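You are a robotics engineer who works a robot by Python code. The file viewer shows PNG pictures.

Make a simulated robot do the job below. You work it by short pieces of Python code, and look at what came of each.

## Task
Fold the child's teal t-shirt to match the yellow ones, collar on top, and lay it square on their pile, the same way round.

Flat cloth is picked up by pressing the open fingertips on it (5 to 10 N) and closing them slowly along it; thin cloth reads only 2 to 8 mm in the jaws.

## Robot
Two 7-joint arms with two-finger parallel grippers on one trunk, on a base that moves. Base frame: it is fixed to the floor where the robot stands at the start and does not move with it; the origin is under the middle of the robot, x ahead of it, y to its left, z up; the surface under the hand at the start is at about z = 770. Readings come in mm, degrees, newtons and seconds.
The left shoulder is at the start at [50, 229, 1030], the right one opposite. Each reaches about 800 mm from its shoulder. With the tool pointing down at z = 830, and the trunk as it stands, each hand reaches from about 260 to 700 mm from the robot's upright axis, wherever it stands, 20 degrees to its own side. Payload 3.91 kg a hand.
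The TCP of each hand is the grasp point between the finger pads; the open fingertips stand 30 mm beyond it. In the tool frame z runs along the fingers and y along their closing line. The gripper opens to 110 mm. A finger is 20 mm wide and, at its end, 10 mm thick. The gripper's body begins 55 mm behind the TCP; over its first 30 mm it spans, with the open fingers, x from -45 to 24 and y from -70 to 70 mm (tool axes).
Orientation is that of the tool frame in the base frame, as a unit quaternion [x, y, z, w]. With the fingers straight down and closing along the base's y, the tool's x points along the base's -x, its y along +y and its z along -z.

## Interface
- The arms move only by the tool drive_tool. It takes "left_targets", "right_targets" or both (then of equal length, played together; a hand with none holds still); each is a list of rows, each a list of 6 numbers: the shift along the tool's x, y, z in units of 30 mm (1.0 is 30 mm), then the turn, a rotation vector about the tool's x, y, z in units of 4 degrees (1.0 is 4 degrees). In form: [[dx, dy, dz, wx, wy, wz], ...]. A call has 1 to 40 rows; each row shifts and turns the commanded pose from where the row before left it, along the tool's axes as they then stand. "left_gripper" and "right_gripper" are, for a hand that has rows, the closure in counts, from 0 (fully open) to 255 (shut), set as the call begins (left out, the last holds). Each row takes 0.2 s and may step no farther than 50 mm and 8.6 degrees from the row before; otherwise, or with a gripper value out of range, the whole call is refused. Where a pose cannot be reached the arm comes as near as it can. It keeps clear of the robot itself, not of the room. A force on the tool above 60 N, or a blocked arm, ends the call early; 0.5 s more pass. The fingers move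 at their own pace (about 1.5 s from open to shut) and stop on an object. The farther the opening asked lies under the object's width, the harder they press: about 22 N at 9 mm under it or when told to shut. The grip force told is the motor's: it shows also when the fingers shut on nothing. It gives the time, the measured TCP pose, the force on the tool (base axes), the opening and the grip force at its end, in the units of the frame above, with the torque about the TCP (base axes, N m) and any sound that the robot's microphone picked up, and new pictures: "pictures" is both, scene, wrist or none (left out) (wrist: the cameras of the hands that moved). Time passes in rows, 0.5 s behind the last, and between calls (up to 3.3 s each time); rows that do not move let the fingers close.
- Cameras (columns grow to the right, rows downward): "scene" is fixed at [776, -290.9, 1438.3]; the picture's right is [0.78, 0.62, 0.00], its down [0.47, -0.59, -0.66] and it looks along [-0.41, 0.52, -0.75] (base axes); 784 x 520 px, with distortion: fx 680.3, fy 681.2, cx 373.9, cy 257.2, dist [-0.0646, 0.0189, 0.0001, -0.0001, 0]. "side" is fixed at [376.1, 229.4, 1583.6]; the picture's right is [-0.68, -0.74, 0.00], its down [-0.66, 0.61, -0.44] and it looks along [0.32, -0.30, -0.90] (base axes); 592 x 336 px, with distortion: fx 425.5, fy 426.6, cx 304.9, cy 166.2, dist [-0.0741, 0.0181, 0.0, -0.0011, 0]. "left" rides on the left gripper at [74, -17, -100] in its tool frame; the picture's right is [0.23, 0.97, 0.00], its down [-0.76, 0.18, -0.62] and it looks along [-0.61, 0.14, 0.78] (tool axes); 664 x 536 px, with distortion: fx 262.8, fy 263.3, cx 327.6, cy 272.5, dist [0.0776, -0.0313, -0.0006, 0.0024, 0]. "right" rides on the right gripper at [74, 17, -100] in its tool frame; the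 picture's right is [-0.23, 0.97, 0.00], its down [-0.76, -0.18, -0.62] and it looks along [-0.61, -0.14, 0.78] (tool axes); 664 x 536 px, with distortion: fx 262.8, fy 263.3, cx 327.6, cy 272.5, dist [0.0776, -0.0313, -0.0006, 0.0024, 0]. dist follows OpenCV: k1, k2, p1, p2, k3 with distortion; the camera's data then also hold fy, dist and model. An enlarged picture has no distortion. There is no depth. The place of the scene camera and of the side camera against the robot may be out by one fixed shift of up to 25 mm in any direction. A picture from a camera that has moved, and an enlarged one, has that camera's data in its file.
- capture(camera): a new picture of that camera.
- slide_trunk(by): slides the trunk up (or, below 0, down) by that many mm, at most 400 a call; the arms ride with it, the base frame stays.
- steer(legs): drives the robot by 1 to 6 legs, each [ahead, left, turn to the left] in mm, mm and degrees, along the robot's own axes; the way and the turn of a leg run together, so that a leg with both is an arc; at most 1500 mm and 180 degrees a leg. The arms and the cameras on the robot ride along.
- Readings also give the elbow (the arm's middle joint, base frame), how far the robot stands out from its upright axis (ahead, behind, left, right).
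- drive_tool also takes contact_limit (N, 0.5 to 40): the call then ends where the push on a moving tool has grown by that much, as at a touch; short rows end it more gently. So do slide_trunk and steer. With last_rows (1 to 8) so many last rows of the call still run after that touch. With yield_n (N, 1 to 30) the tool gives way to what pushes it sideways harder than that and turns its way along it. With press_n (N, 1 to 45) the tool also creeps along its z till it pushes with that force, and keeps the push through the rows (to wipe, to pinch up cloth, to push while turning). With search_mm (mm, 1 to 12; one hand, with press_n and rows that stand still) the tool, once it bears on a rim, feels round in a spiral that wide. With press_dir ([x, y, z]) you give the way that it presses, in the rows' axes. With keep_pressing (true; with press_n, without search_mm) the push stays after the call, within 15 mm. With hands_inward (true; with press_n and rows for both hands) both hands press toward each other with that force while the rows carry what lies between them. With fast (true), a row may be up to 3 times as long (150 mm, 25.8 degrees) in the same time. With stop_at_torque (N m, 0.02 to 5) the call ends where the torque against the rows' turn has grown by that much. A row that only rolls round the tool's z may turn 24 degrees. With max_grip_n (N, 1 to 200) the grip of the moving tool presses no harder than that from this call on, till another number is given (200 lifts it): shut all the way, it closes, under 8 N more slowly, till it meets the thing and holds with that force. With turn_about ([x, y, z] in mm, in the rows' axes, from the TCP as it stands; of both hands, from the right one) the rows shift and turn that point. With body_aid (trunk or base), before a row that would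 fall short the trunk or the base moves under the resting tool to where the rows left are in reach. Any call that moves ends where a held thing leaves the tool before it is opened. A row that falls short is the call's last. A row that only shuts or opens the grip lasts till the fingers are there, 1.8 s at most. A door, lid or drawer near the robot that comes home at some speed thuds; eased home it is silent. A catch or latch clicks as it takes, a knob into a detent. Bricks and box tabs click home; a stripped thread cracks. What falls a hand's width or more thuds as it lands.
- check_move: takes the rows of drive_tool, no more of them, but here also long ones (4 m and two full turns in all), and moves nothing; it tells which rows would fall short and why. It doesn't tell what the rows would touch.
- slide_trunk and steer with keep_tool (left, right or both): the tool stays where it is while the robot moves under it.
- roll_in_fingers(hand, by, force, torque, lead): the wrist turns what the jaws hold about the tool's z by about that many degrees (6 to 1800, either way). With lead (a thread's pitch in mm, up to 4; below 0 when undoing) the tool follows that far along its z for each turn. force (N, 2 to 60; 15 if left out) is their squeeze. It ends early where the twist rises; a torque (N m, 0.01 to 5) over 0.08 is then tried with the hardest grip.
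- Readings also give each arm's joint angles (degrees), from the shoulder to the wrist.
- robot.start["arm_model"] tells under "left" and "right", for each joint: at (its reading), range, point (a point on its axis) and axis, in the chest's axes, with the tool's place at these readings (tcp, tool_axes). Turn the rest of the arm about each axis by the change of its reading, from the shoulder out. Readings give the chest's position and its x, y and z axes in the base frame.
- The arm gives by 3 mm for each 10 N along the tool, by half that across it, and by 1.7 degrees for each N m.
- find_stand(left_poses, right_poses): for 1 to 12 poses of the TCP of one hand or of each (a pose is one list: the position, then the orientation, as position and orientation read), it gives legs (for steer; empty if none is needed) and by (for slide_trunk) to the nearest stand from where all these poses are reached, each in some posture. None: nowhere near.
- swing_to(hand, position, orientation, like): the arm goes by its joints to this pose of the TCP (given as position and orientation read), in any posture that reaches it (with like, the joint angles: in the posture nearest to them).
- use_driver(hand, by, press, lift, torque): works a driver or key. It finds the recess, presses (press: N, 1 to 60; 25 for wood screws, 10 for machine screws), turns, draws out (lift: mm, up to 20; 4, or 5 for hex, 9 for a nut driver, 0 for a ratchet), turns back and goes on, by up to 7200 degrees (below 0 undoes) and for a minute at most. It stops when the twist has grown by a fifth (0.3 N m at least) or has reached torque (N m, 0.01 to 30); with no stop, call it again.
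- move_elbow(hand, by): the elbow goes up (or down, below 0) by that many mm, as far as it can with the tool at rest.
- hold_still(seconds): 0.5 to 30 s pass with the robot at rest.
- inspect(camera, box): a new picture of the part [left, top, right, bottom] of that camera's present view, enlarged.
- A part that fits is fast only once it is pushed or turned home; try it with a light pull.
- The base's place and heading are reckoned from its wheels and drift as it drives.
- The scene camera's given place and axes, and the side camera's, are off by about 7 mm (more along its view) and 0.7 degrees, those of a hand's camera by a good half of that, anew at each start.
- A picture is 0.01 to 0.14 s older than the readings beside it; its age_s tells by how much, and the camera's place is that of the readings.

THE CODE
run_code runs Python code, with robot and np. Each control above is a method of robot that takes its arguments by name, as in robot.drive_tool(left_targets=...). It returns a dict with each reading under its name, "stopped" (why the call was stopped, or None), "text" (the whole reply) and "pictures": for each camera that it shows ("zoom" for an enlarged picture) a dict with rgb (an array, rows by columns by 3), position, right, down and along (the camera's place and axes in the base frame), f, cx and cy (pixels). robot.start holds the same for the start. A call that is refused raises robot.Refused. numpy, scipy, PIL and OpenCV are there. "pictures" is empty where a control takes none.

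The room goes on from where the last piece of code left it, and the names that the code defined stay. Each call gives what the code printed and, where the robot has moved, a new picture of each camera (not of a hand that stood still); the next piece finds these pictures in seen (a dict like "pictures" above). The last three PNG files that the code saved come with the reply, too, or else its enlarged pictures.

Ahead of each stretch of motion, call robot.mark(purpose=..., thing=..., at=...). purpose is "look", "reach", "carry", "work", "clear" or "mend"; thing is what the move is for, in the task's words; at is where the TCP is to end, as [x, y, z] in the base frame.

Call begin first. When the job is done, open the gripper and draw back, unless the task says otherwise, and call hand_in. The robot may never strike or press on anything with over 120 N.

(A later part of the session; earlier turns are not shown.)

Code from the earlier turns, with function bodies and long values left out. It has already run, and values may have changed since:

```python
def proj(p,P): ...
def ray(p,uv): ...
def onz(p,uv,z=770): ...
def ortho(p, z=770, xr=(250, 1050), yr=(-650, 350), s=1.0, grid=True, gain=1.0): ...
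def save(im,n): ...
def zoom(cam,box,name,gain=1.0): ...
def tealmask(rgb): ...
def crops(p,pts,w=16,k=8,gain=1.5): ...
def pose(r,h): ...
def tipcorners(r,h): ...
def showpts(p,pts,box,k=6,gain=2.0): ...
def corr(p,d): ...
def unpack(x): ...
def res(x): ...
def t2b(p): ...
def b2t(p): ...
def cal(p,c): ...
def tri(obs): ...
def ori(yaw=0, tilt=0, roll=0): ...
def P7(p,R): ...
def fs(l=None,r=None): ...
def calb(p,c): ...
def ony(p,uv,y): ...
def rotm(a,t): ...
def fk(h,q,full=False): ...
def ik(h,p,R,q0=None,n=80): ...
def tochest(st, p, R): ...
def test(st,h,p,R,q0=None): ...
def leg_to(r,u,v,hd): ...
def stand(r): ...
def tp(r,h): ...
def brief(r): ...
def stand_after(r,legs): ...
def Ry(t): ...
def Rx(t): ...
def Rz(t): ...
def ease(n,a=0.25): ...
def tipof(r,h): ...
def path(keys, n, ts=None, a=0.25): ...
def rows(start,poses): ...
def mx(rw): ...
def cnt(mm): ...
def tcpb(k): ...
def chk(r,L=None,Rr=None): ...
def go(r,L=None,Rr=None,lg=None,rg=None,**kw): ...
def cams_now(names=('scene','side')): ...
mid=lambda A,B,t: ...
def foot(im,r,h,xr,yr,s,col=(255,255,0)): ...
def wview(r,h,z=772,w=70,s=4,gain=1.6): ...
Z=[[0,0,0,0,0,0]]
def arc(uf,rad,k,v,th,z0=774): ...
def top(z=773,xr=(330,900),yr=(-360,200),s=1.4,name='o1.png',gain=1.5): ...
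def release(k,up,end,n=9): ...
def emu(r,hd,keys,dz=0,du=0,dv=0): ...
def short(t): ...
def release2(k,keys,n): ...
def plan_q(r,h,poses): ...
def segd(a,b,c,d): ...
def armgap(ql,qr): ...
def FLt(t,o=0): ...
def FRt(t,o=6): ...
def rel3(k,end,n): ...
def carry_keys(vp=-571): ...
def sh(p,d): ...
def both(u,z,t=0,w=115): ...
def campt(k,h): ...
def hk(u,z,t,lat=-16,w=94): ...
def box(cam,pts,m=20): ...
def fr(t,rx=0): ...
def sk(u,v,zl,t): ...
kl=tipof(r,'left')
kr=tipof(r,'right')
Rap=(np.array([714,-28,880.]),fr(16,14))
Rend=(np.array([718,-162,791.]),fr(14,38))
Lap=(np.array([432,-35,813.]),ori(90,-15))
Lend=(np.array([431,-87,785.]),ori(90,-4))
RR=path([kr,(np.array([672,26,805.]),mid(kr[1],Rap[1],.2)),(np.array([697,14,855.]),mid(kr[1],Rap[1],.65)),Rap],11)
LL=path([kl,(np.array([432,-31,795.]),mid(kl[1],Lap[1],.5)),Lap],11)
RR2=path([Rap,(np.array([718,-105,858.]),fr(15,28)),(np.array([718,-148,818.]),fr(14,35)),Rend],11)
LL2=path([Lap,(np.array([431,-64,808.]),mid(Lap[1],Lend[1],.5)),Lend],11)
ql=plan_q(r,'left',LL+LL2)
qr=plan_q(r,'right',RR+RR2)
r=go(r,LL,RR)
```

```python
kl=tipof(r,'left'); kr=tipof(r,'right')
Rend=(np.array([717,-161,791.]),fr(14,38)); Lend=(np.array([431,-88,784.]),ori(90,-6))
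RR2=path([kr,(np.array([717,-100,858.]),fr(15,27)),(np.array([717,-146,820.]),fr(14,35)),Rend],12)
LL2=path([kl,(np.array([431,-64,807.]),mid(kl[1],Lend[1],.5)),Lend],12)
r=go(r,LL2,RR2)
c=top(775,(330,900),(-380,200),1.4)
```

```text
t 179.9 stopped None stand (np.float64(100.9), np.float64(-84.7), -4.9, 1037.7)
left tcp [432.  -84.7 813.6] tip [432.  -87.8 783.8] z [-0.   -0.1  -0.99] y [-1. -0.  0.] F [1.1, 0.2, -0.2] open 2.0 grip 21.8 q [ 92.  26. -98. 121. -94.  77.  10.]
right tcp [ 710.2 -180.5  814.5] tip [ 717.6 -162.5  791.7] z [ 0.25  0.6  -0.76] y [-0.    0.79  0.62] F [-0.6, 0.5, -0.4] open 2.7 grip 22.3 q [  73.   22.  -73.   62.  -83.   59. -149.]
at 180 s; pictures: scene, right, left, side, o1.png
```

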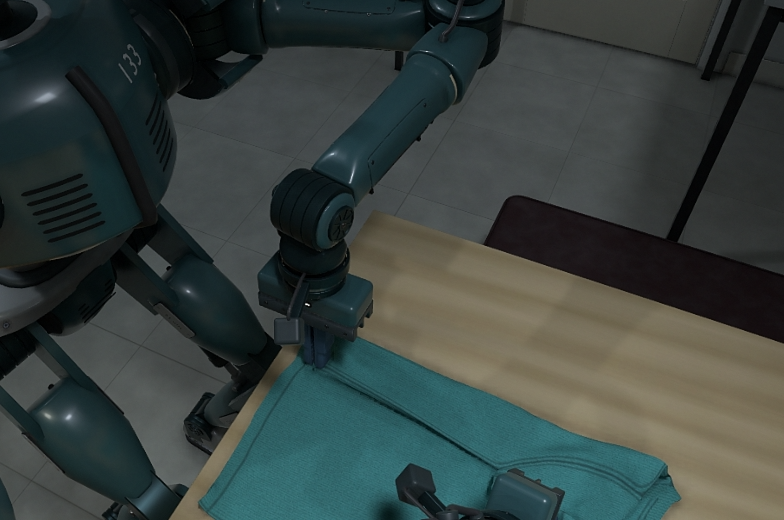

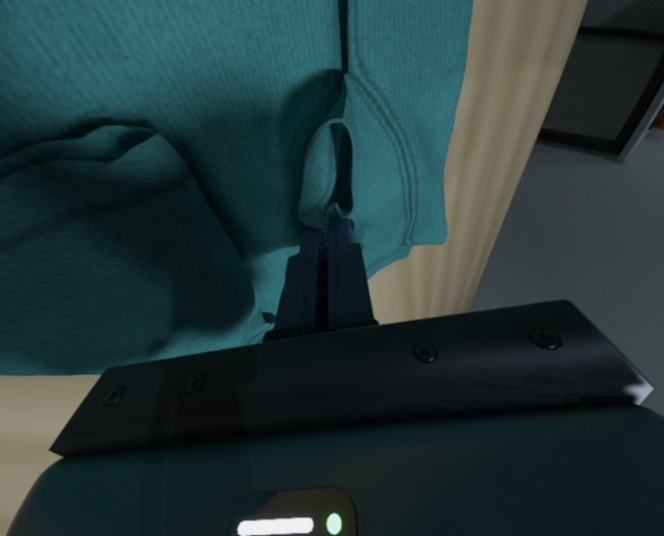

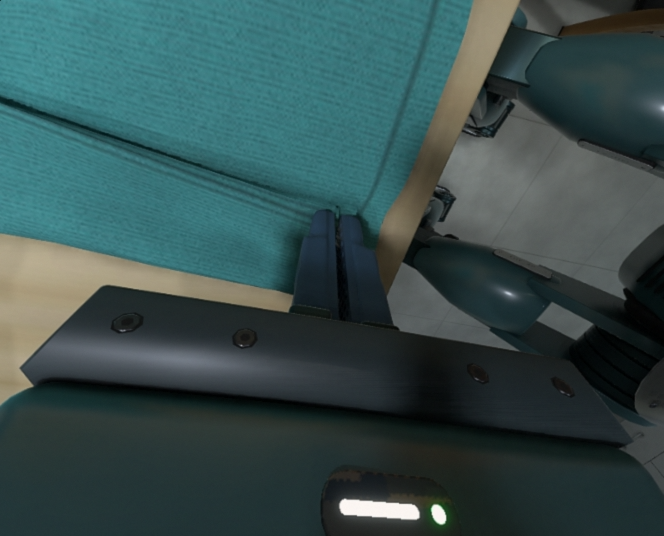

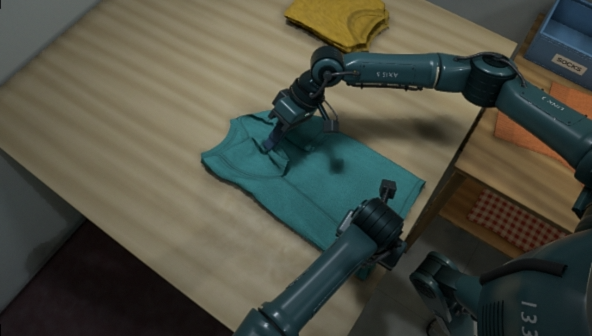

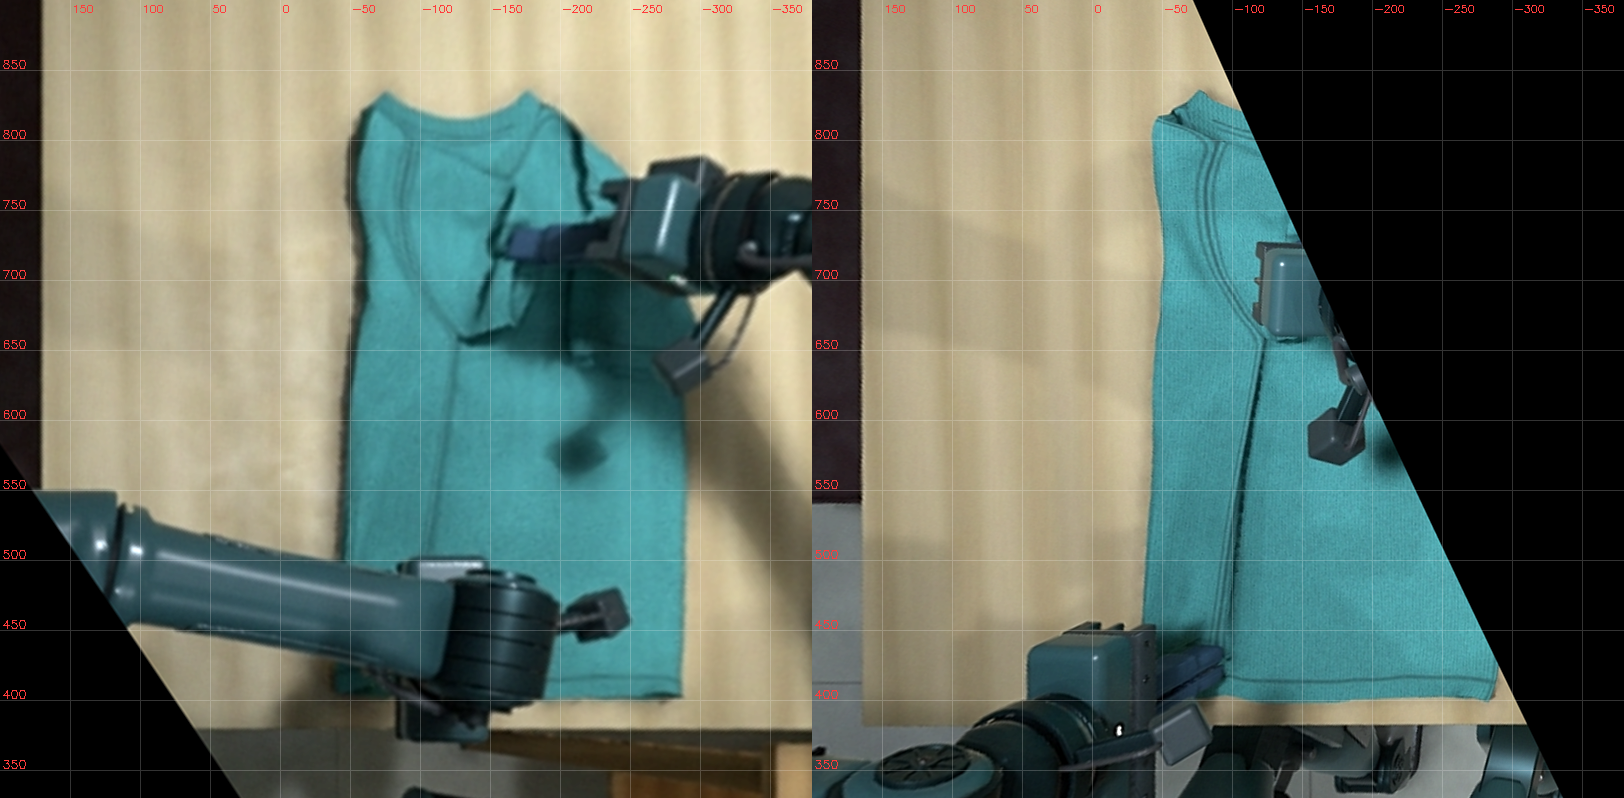

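```python
zoom('scene',[280,310,700,520],'z1.png',1.7)
zoom('side',[180,100,400,290],'z2.png',1.6)
cr=cal(robot.capture(camera='right')['pictures']['right'],'right'); cl=cal(robot.capture(camera='left')['pictures']['left'],'left')
xr,yr,s=(380,860),(-320,20),1.8
save(np.hstack([ortho(x,776,xr,yr,s,gain=1.8) for x in (cl,cr)]),'w1.png')
```

```text
at 180 s; pictures: z1.png, z2.png, w1.png
```

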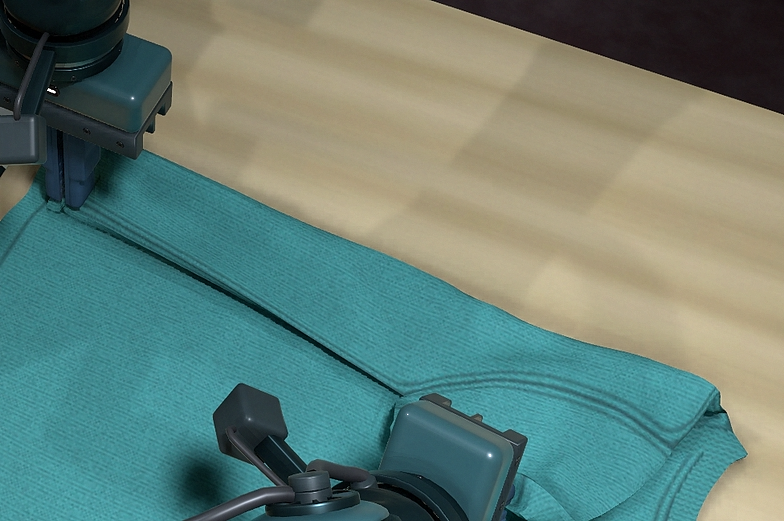

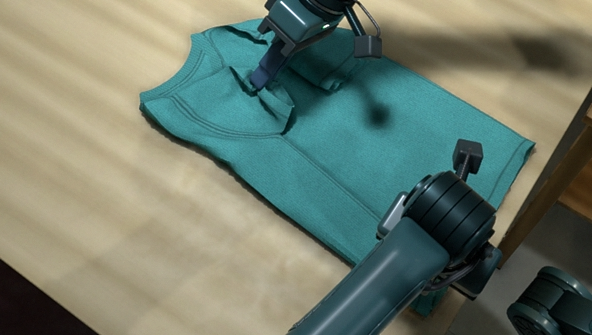

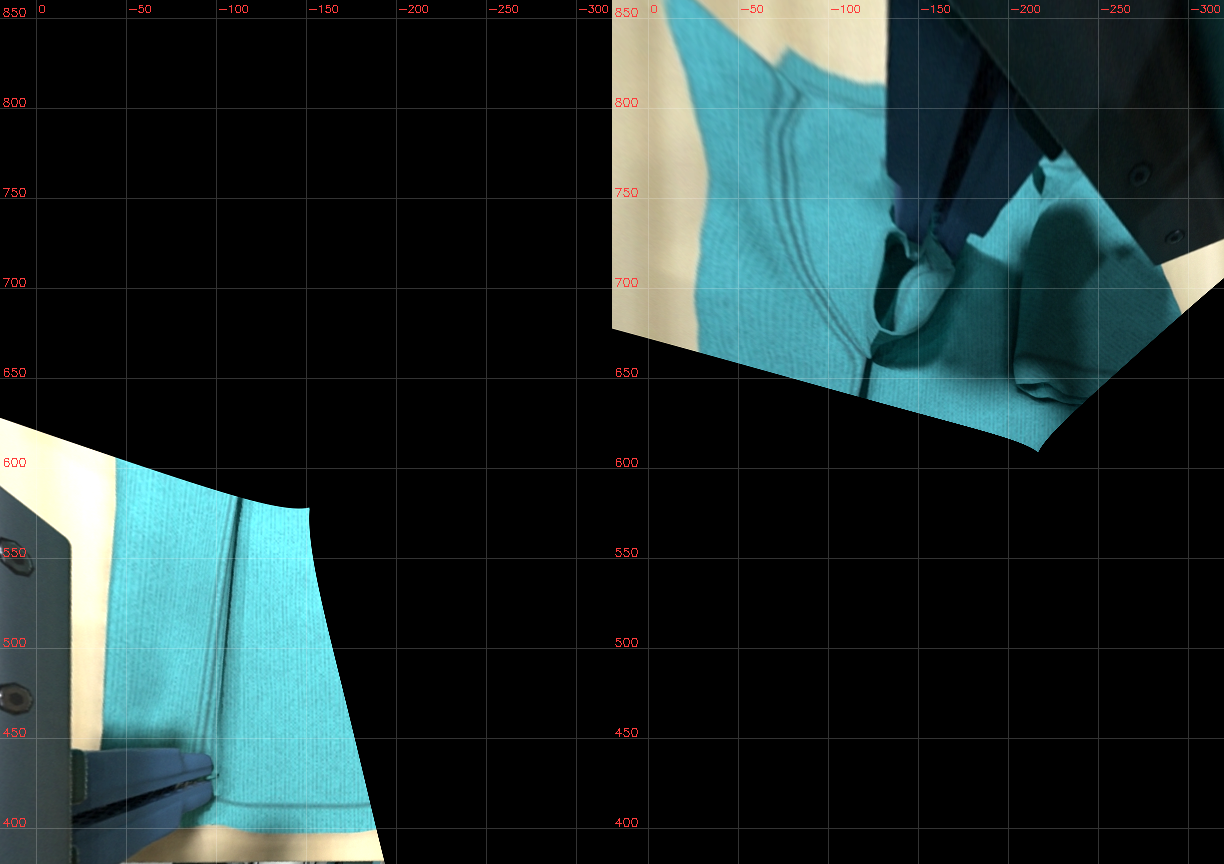

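```python
kl=tipof(r,'left'); kr=tipof(r,'right')
Rend=(np.array([719,-134,789.]),fr(14,39)); Lend=(np.array([431,-84,783.]),ori(90,-6))
RR2=path([kr,(np.array([718,-146,806.]),fr(14,37)),(np.array([719,-132,806.]),fr(14,37)),Rend],9)
LL2=path([kl,(np.array([431.5,-85,787.]),Lend[1]),Lend],9)
r=go(r,LL2,RR2)
c=top(778,(330,900),(-380,200),1.4)
```

```text
t 182.3 stopped None stand (np.float64(100.9), np.float64(-84.7), -4.9, 1037.7)
left tcp [429.8 -82.  813.5] tip [429.7 -85.1 783.7] z [-0.   -0.1  -0.99] y [-1. -0.  0.] F [-0.6, 0.3, 0.5] open 2.0 grip 22.1 q [ 92.  27. -98. 122. -94.  77.  10.]
right tcp [ 713.4 -153.3  810.8] tip [ 720.6 -135.2  788. ] z [ 0.24  0.6  -0.76] y [0.   0.78 0.62] F [0.1, 0.8, -0.1] open 2.7 grip 22.4 q [  73.   18.  -74.   60.  -84.   58. -147.]
at 182 s; pictures: scene, right, left, side, o1.png
```

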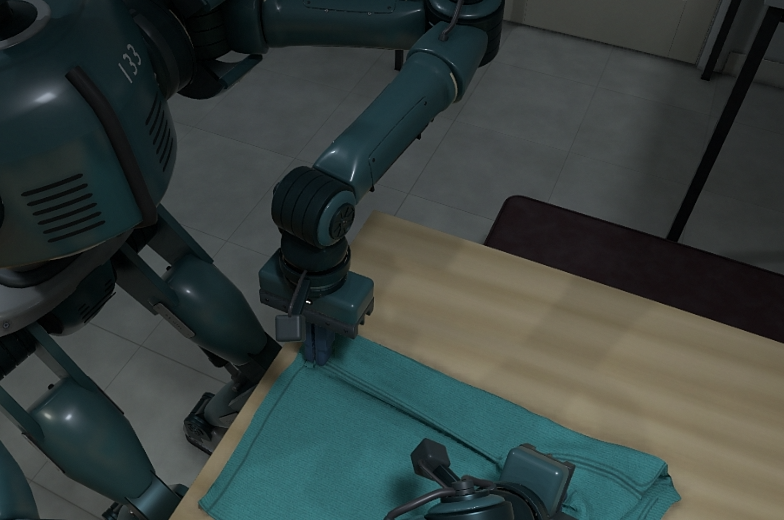

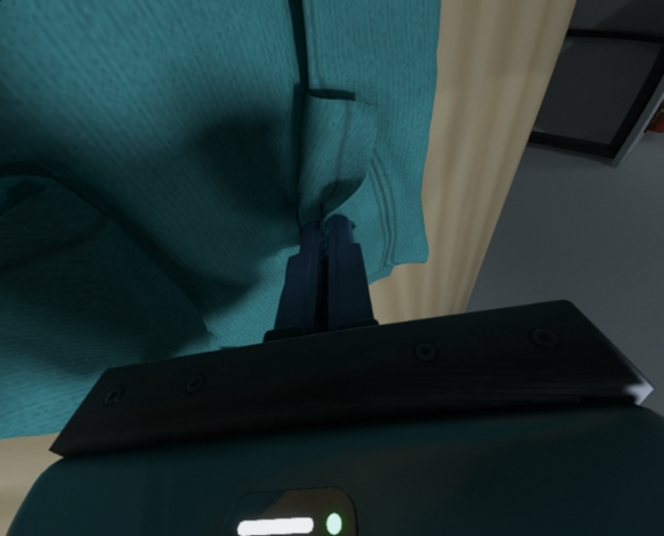

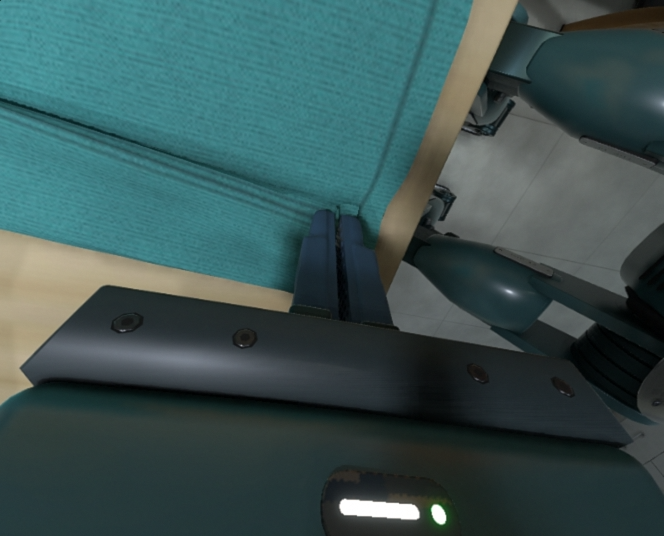

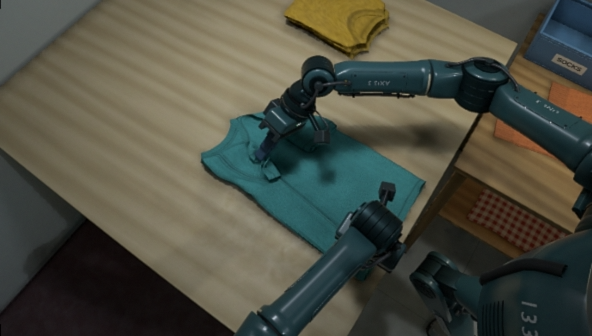

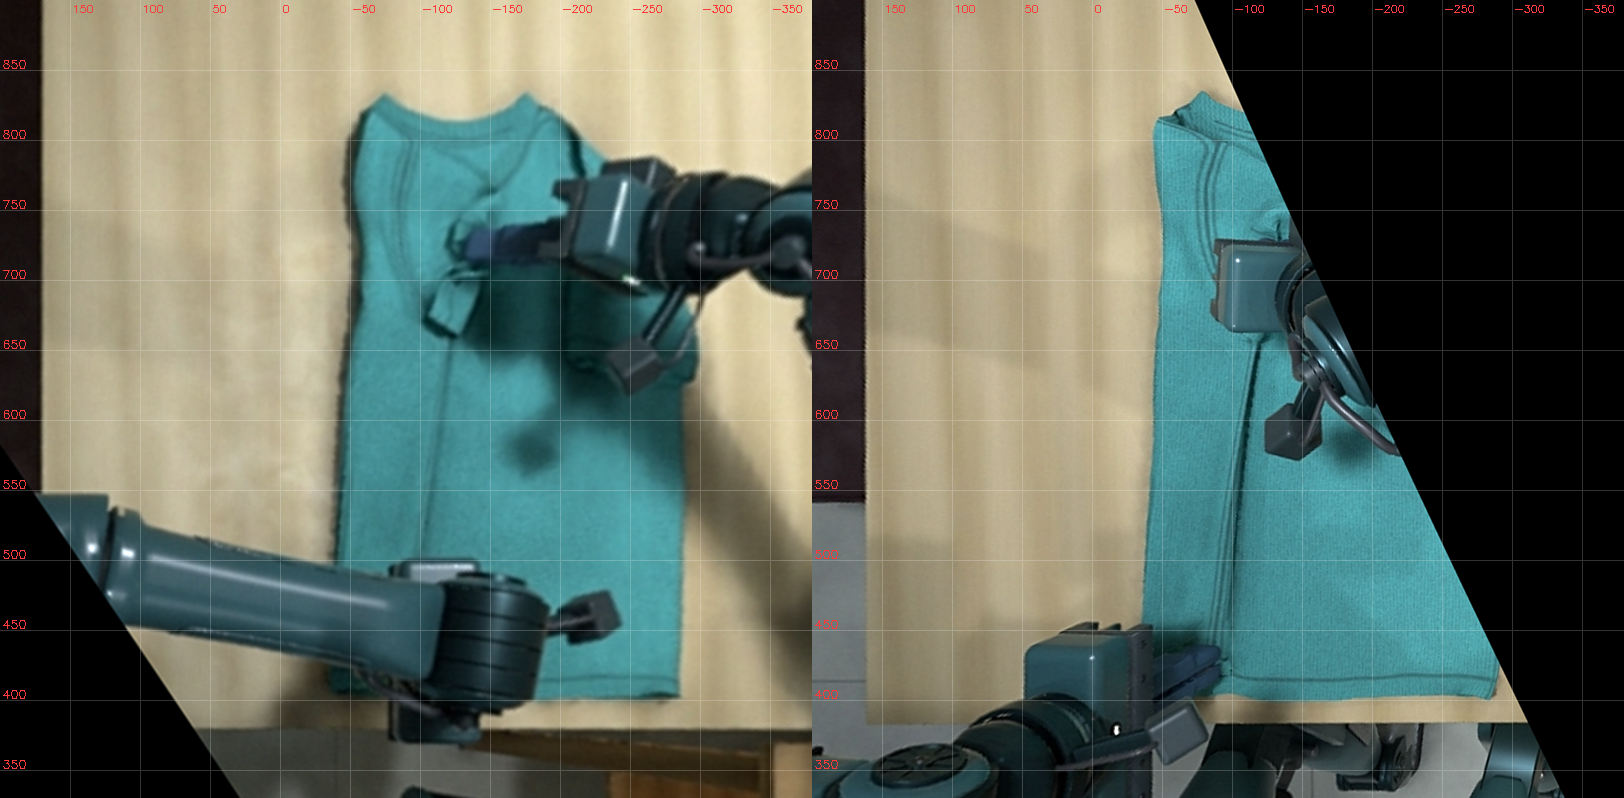

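```python
kl=tipof(r,'left'); kr=tipof(r,'right')
Rap=(np.array([714,-18,874.]),fr(16,16)); Lap=(np.array([432,-45,810.]),ori(90,-10))
Rend=(np.array([718,-139,790.]),fr(14,39)); Lend=(np.array([430,-84,783.]),ori(90,-6))
RR=path([kr,(np.array([718,-122,835.]),fr(14,34)),(np.array([716,-75,874.]),fr(15,25)),Rap],10)
LL=path([kl,(np.array([431,-70,802.]),mid(kl[1],Lap[1],.5)),Lap],10)
RR+=path([Rap,(np.array([717,-80,852.]),fr(15,27)),(np.array([718,-124,815.]),fr(14,35)),Rend],12)
LL+=path([Lap,(np.array([431,-66,802.]),mid(Lap[1],Lend[1],.5)),Lend],12)
print(short(chk(r,LL,RR)), mx(rows(kr,RR)))
robot.mark(purpose='mend',thing='teal t-shirt: set the left fold line right',at=tcpb(Rend))
r=go(r,LL,RR)
c=top(778,(330,900),(-380,200),1.4)
```

```text
every row is in reach (np.float64(26.5), np.float64(3.5))
t 187.3 stopped None stand (np.float64(100.9), np.float64(-84.7), -4.9, 1038.5)
left tcp [430.7 -81.  813. ] tip [430.9 -84.1 783.2] z [ 0.01 -0.1  -0.99] y [-1.    0.   -0.01] F [0.4, 0.5, 0.3] open 2.0 grip 22.0 q [ 92.  27. -99. 122. -95.  77.  11.]
right tcp [ 710.4 -156.6  813.8] tip [ 717.7 -138.1  791.3] z [ 0.24  0.62 -0.75] y [0.   0.77 0.64] F [0.2, 0.0, 0.3] open 2.6 grip 21.6 q [  73.   20.  -73.   62.  -84.   58. -147.]
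at 188 s; pictures: scene, right, side, o1.png
```

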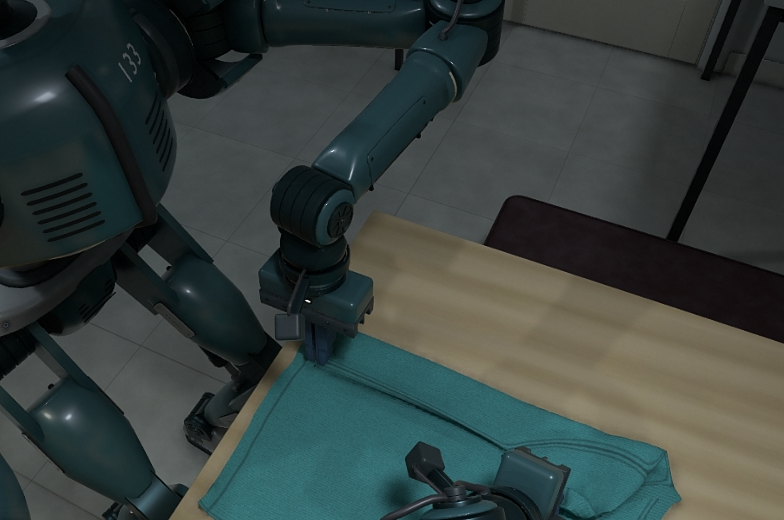

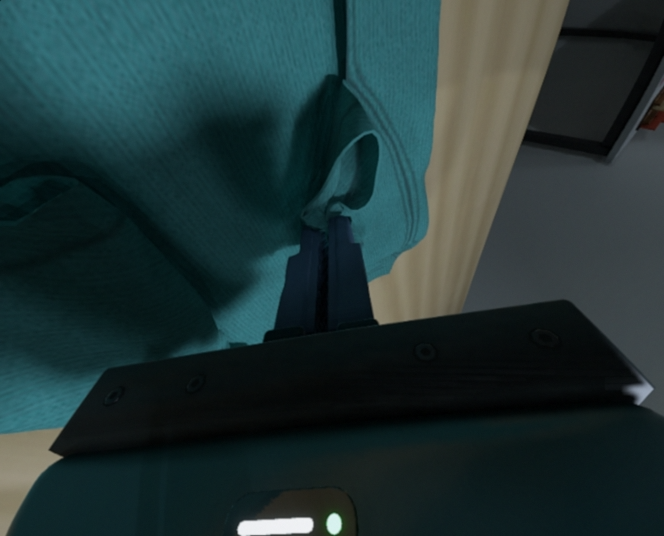

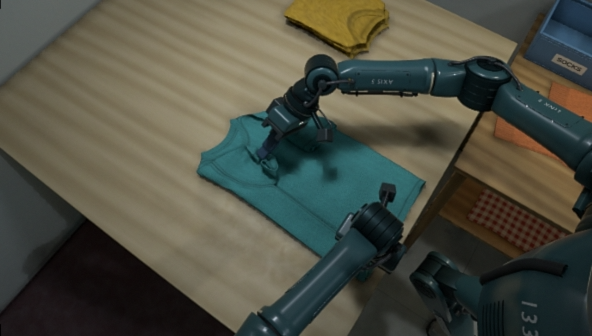

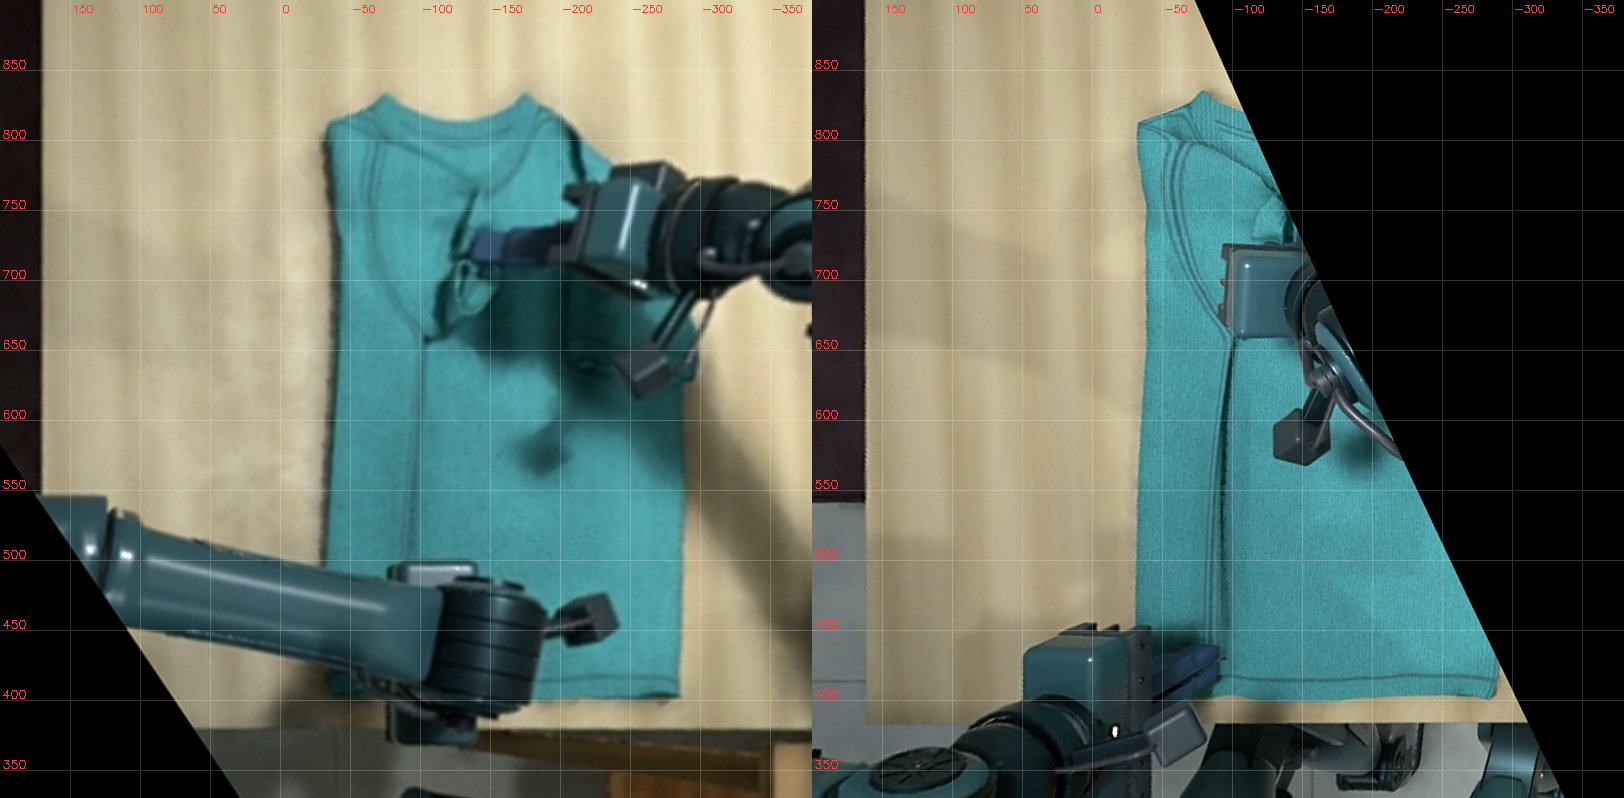

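```python
kl=tipof(r,'left'); kr=tipof(r,'right')
KRh=(np.array([424,-280,828.]),fr(0,4)); KLh=(np.array([700,-78,835.]),ori(105,-18))
RR=release2(kr,[(np.array([640,-225,865.]),fr(8,20)),(np.array([510,-275,855.]),fr(2,8)),KRh],17)
l0=rel3(kl,(np.array([470,-62,850.]),ori(92,-12)),4)[:3]
LL=l0+path([l0[-1],(np.array([434,-80,820.]),ori(90,-8)),(np.array([490,-55,855.]),ori(94,-14)),(np.array([620,-60,858.]),ori(101,-18)),KLh],17,a=.3)
print(len(LL),len(RR),mx(rows(kl,LL)),mx(rows(kr,RR)),short(chk(r,LL,RR)))
ql=plan_q(r,'left',LL); qr=plan_q(r,'right',RR); print([armgap(a[0],b[0]) for a,b in zip(ql,qr)])
print([round(float(np.linalg.norm(campt(a,'left')-campt(b,'right')))) for a,b in zip(LL,RR)]); print(np.round(qr[-1][0]),np.round(ql[-1][0]))
```

```text
20 20 (np.float64(30.2), np.float64(2.7)) (np.float64(32.1), np.float64(4.7)) every row is in reach
[287, 286, 285, 286, 286, 284, 279, 264, 246, 229, 216, 214, 224, 243, 267, 293, 315, 333, 343, 347]
[160, 158, 157, 157, 157, 156, 152, 145, 145, 149, 166, 196, 234, 275, 316, 353, 384, 405, 419, 423]
[  86.   54.  -84.  130.  -88.   90. -109.] [ 90.  21. -90.  66. -82.  74. -26.]
at 188 s; pictures: scene, side
```

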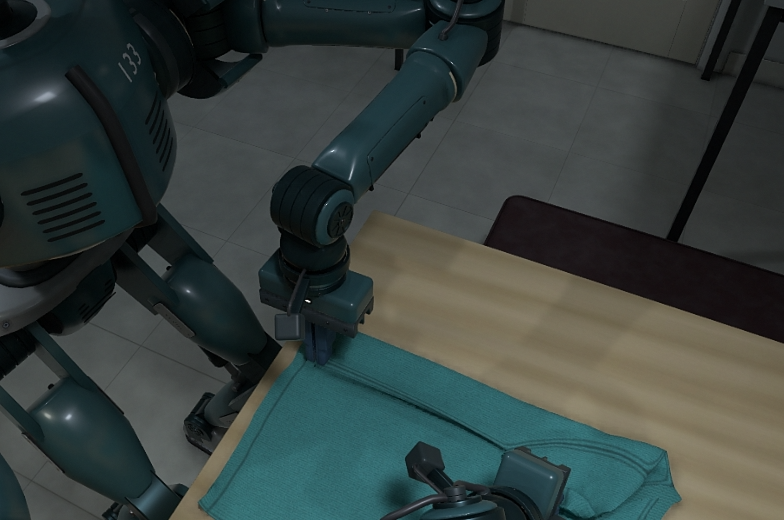

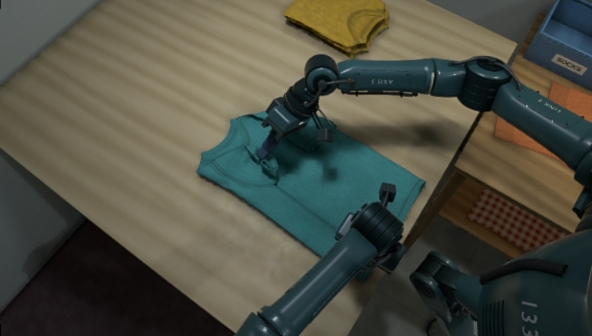

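```python
robot.mark(purpose='reach',thing='teal t-shirt: let go of the left side, on to the right sleeve and right hem corner',at=tcpb(KRh))
r=go(r,LL,RR,lg=36,rg=36)
c=top(778,(330,900),(-380,200),1.4)
cl=cal(robot.capture(camera='left')['pictures']['left'],'left')
xr,yr,s=(600,860),(-320,0),2.6
save(np.hstack([foot(ortho(cl,777,xr,yr,s,gain=1.7),r,'left',xr,yr,s),wview(r,'right',773,65,5.2)]),'w1.png')
```

```text
t 192.1 stopped None stand (np.float64(100.9), np.float64(-84.7), -4.9, 1033.8)
left tcp [697.6 -68.4 861.5] tip [699.9 -77.2 832.9] z [ 0.08 -0.29 -0.95] y [-0.97 -0.25  0.  ] F [0.5, -0.1, -0.4] open 35.2 grip 0.1 q [ 90.  21. -89.  65. -82.  75. -27.]
right tcp [ 423.8 -283.5  857.6] tip [ 423.8 -281.6  827.7] z [-0.    0.06 -1.  ] y [0.   1.   0.06] F [0.3, -0.6, -0.1] open 35.6 grip 0.2 q [  87.   53.  -84.  129.  -88.   91. -109.]
at 192 s; pictures: scene, right, left, side, o1.png, w1.png
```

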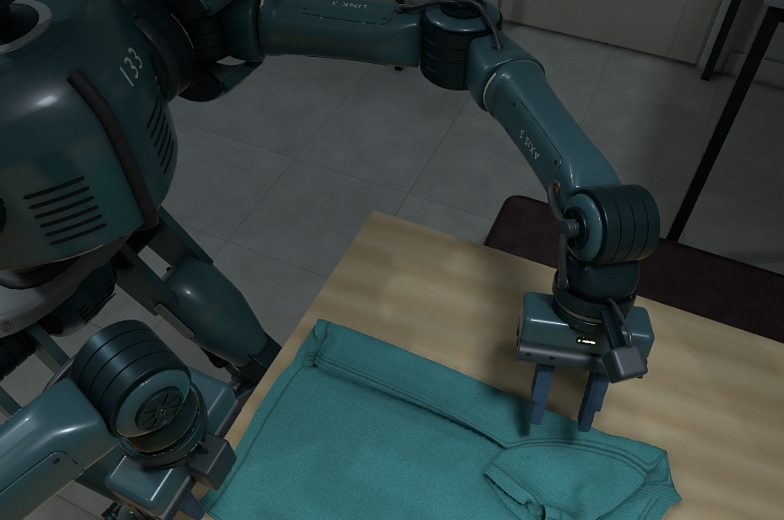

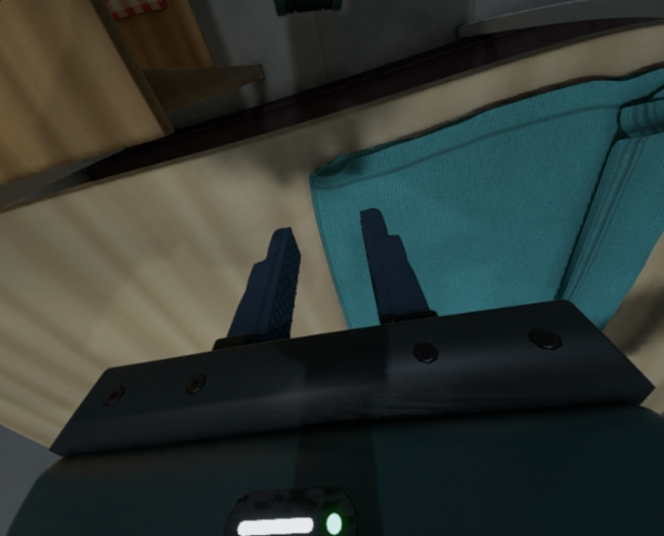

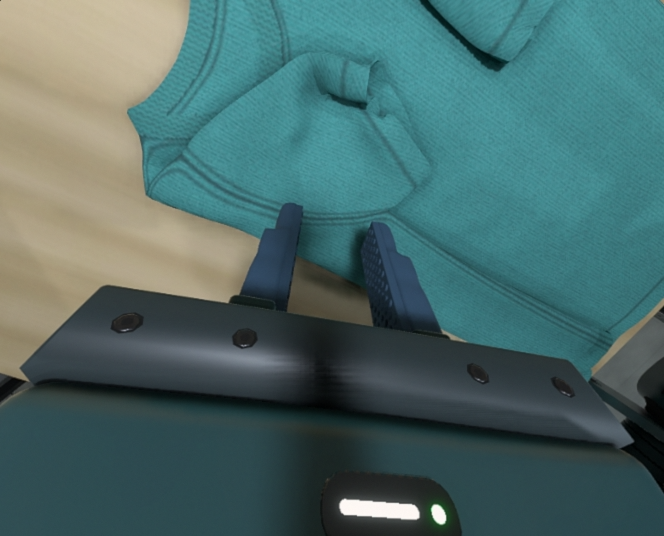

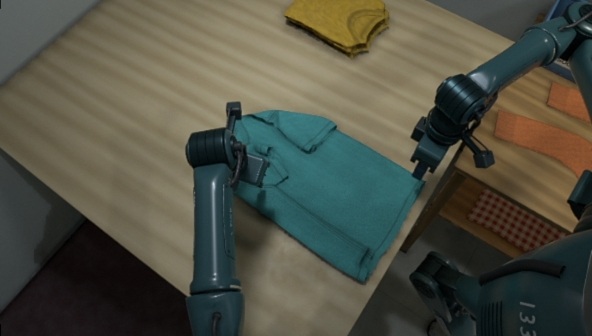

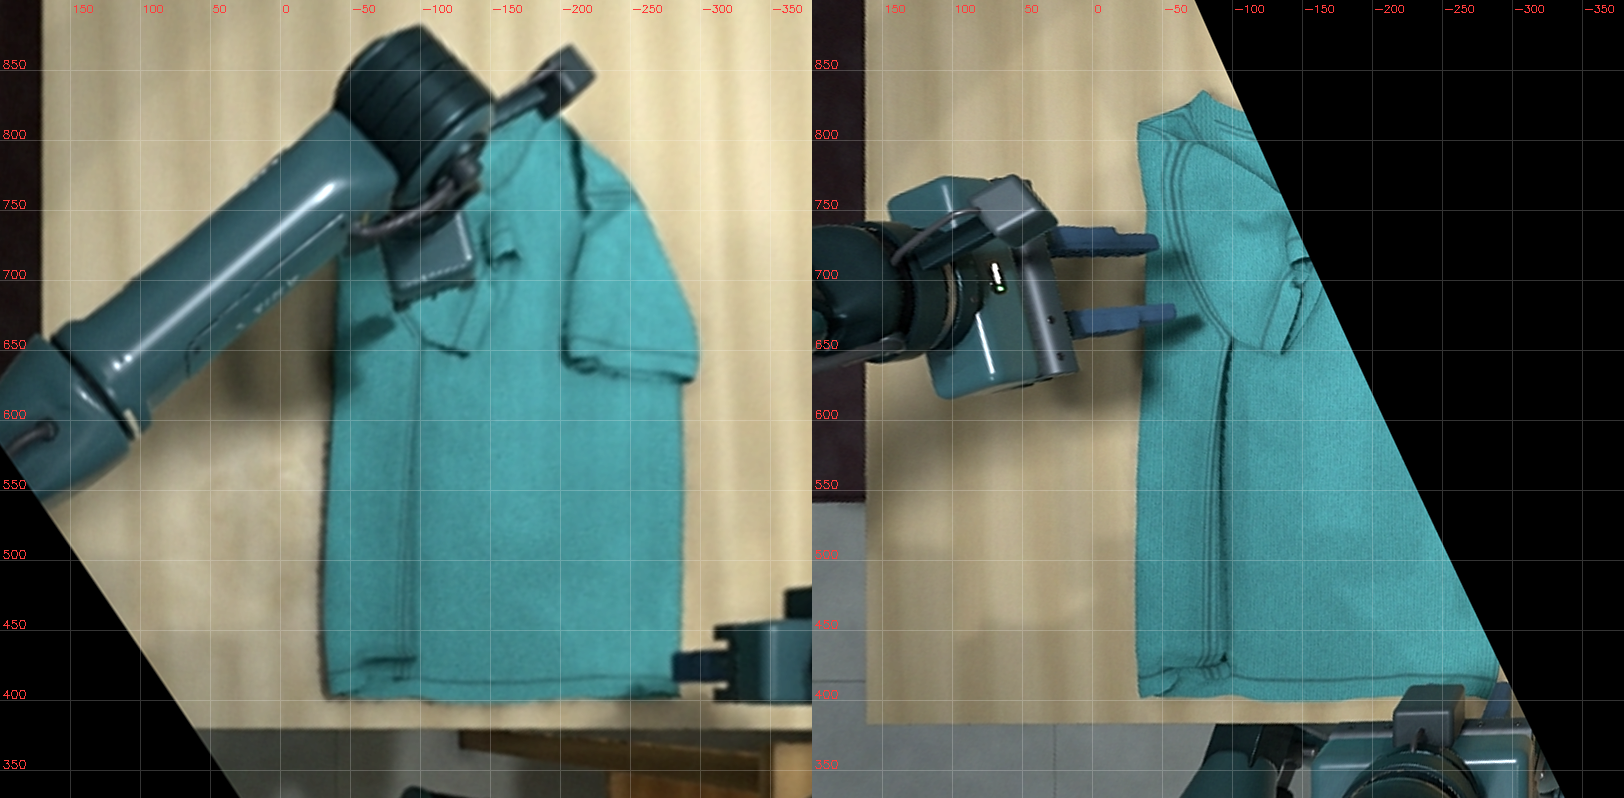

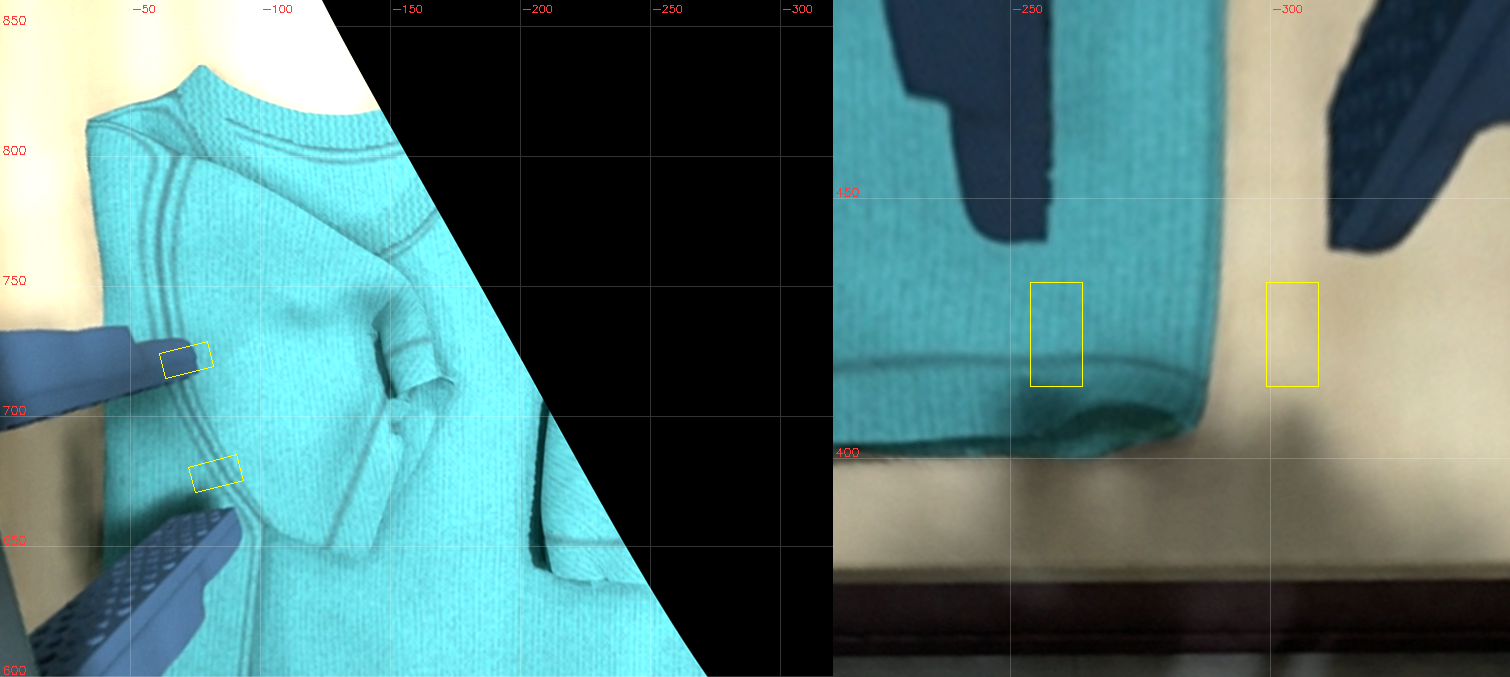

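```python
kl=tipof(r,'left')
O1=ori(108,-20)
KLh=(np.array([676,-238,822.]),ori(100,-23))
S0=(np.array([701,-122,785.]),O1); S1=(np.array([698,-186,784.]),ori(108,-22))
LL=path([kl,(np.array([701,-100,797.]),O1),S0],6,a=.2)+path([S0,S1],7,a=.05)+path([S1,(np.array([694,-196,806.]),ori(106,-22)),KLh],6,a=.25)
KLp=(np.array([676,-238,780.]),KLh[1])
print(mx(rows(kl,LL)),short(chk(r,LL+path([KLh,KLp],4))))
ql=plan_q(r,'left',LL+path([KLh,KLp],4)); qR=np.array(r['right_joint angles']); print([armgap(a[0],qR) for a in ql]); print(np.round(ql[-1][0]),[round(float(a[1]),1) for a in ql])
```

```text
(np.float64(16.5), np.float64(2.0)) every row is in reach
[343, 339, 335, 330, 324, 321, 317, 312, 307, 302, 297, 292, 289, 288, 283, 276, 267, 257, 253, 253, 253, 254, 254]
[ 84.  -2. -89.  48. -85.  66. -27.] [0.1, 0.0, 0.3, 0.2, 0.0, 0.1, 0.1, 0.2, 0.2, 0.2, 0.2, 0.2, 0.2, 0.1, 0.0, 0.0, 0.0, 0.0, 0.1, 0.1, 0.2, 0.2, 0.1]
at 192 s; pictures: scene, side
```

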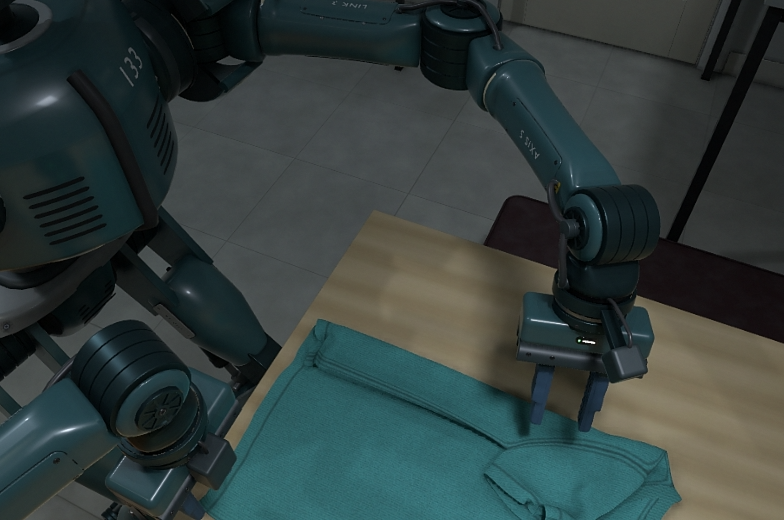

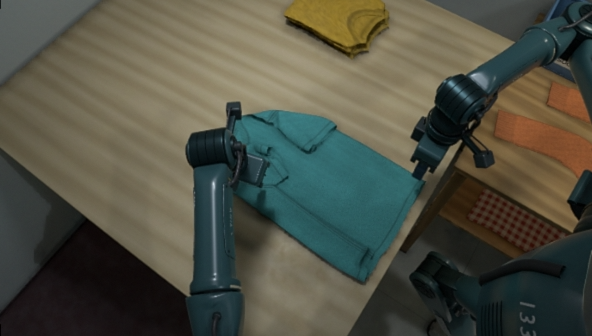

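```python
robot.mark(purpose='work',thing='teal t-shirt: brush the left cuff flat, on to the right sleeve',at=tcpb(KLh))
r=go(r,LL,None,lg=34)
c=top(778,(330,900),(-380,200),1.4)
save(wview(r,'left',777,100,4),'w1.png')
```

```text
t 196.4 stopped None stand (np.float64(100.9), np.float64(-84.7), -4.9, 1038.7)
left tcp [ 675.5 -227.8  851.3] tip [ 677.6 -239.4  823.7] z [ 0.07 -0.39 -0.92] y [-0.98 -0.18 -0.  ] F [-0.4, -0.6, -0.1] open 34.4 grip 0.1 q [ 88.  -2. -88.  49. -83.  69. -26.]
right tcp [ 422.8 -282.4  857.1] tip [ 422.8 -280.4  827.2] z [-0.    0.06 -1.  ] y [0.   1.   0.06] F [-0.5, -0.4, -0.2] open 35.6 grip 0.1 q [  87.   53.  -84.  129.  -88.   90. -109.]
at 196 s; pictures: scene, left, side, o1.png, w1.png
```

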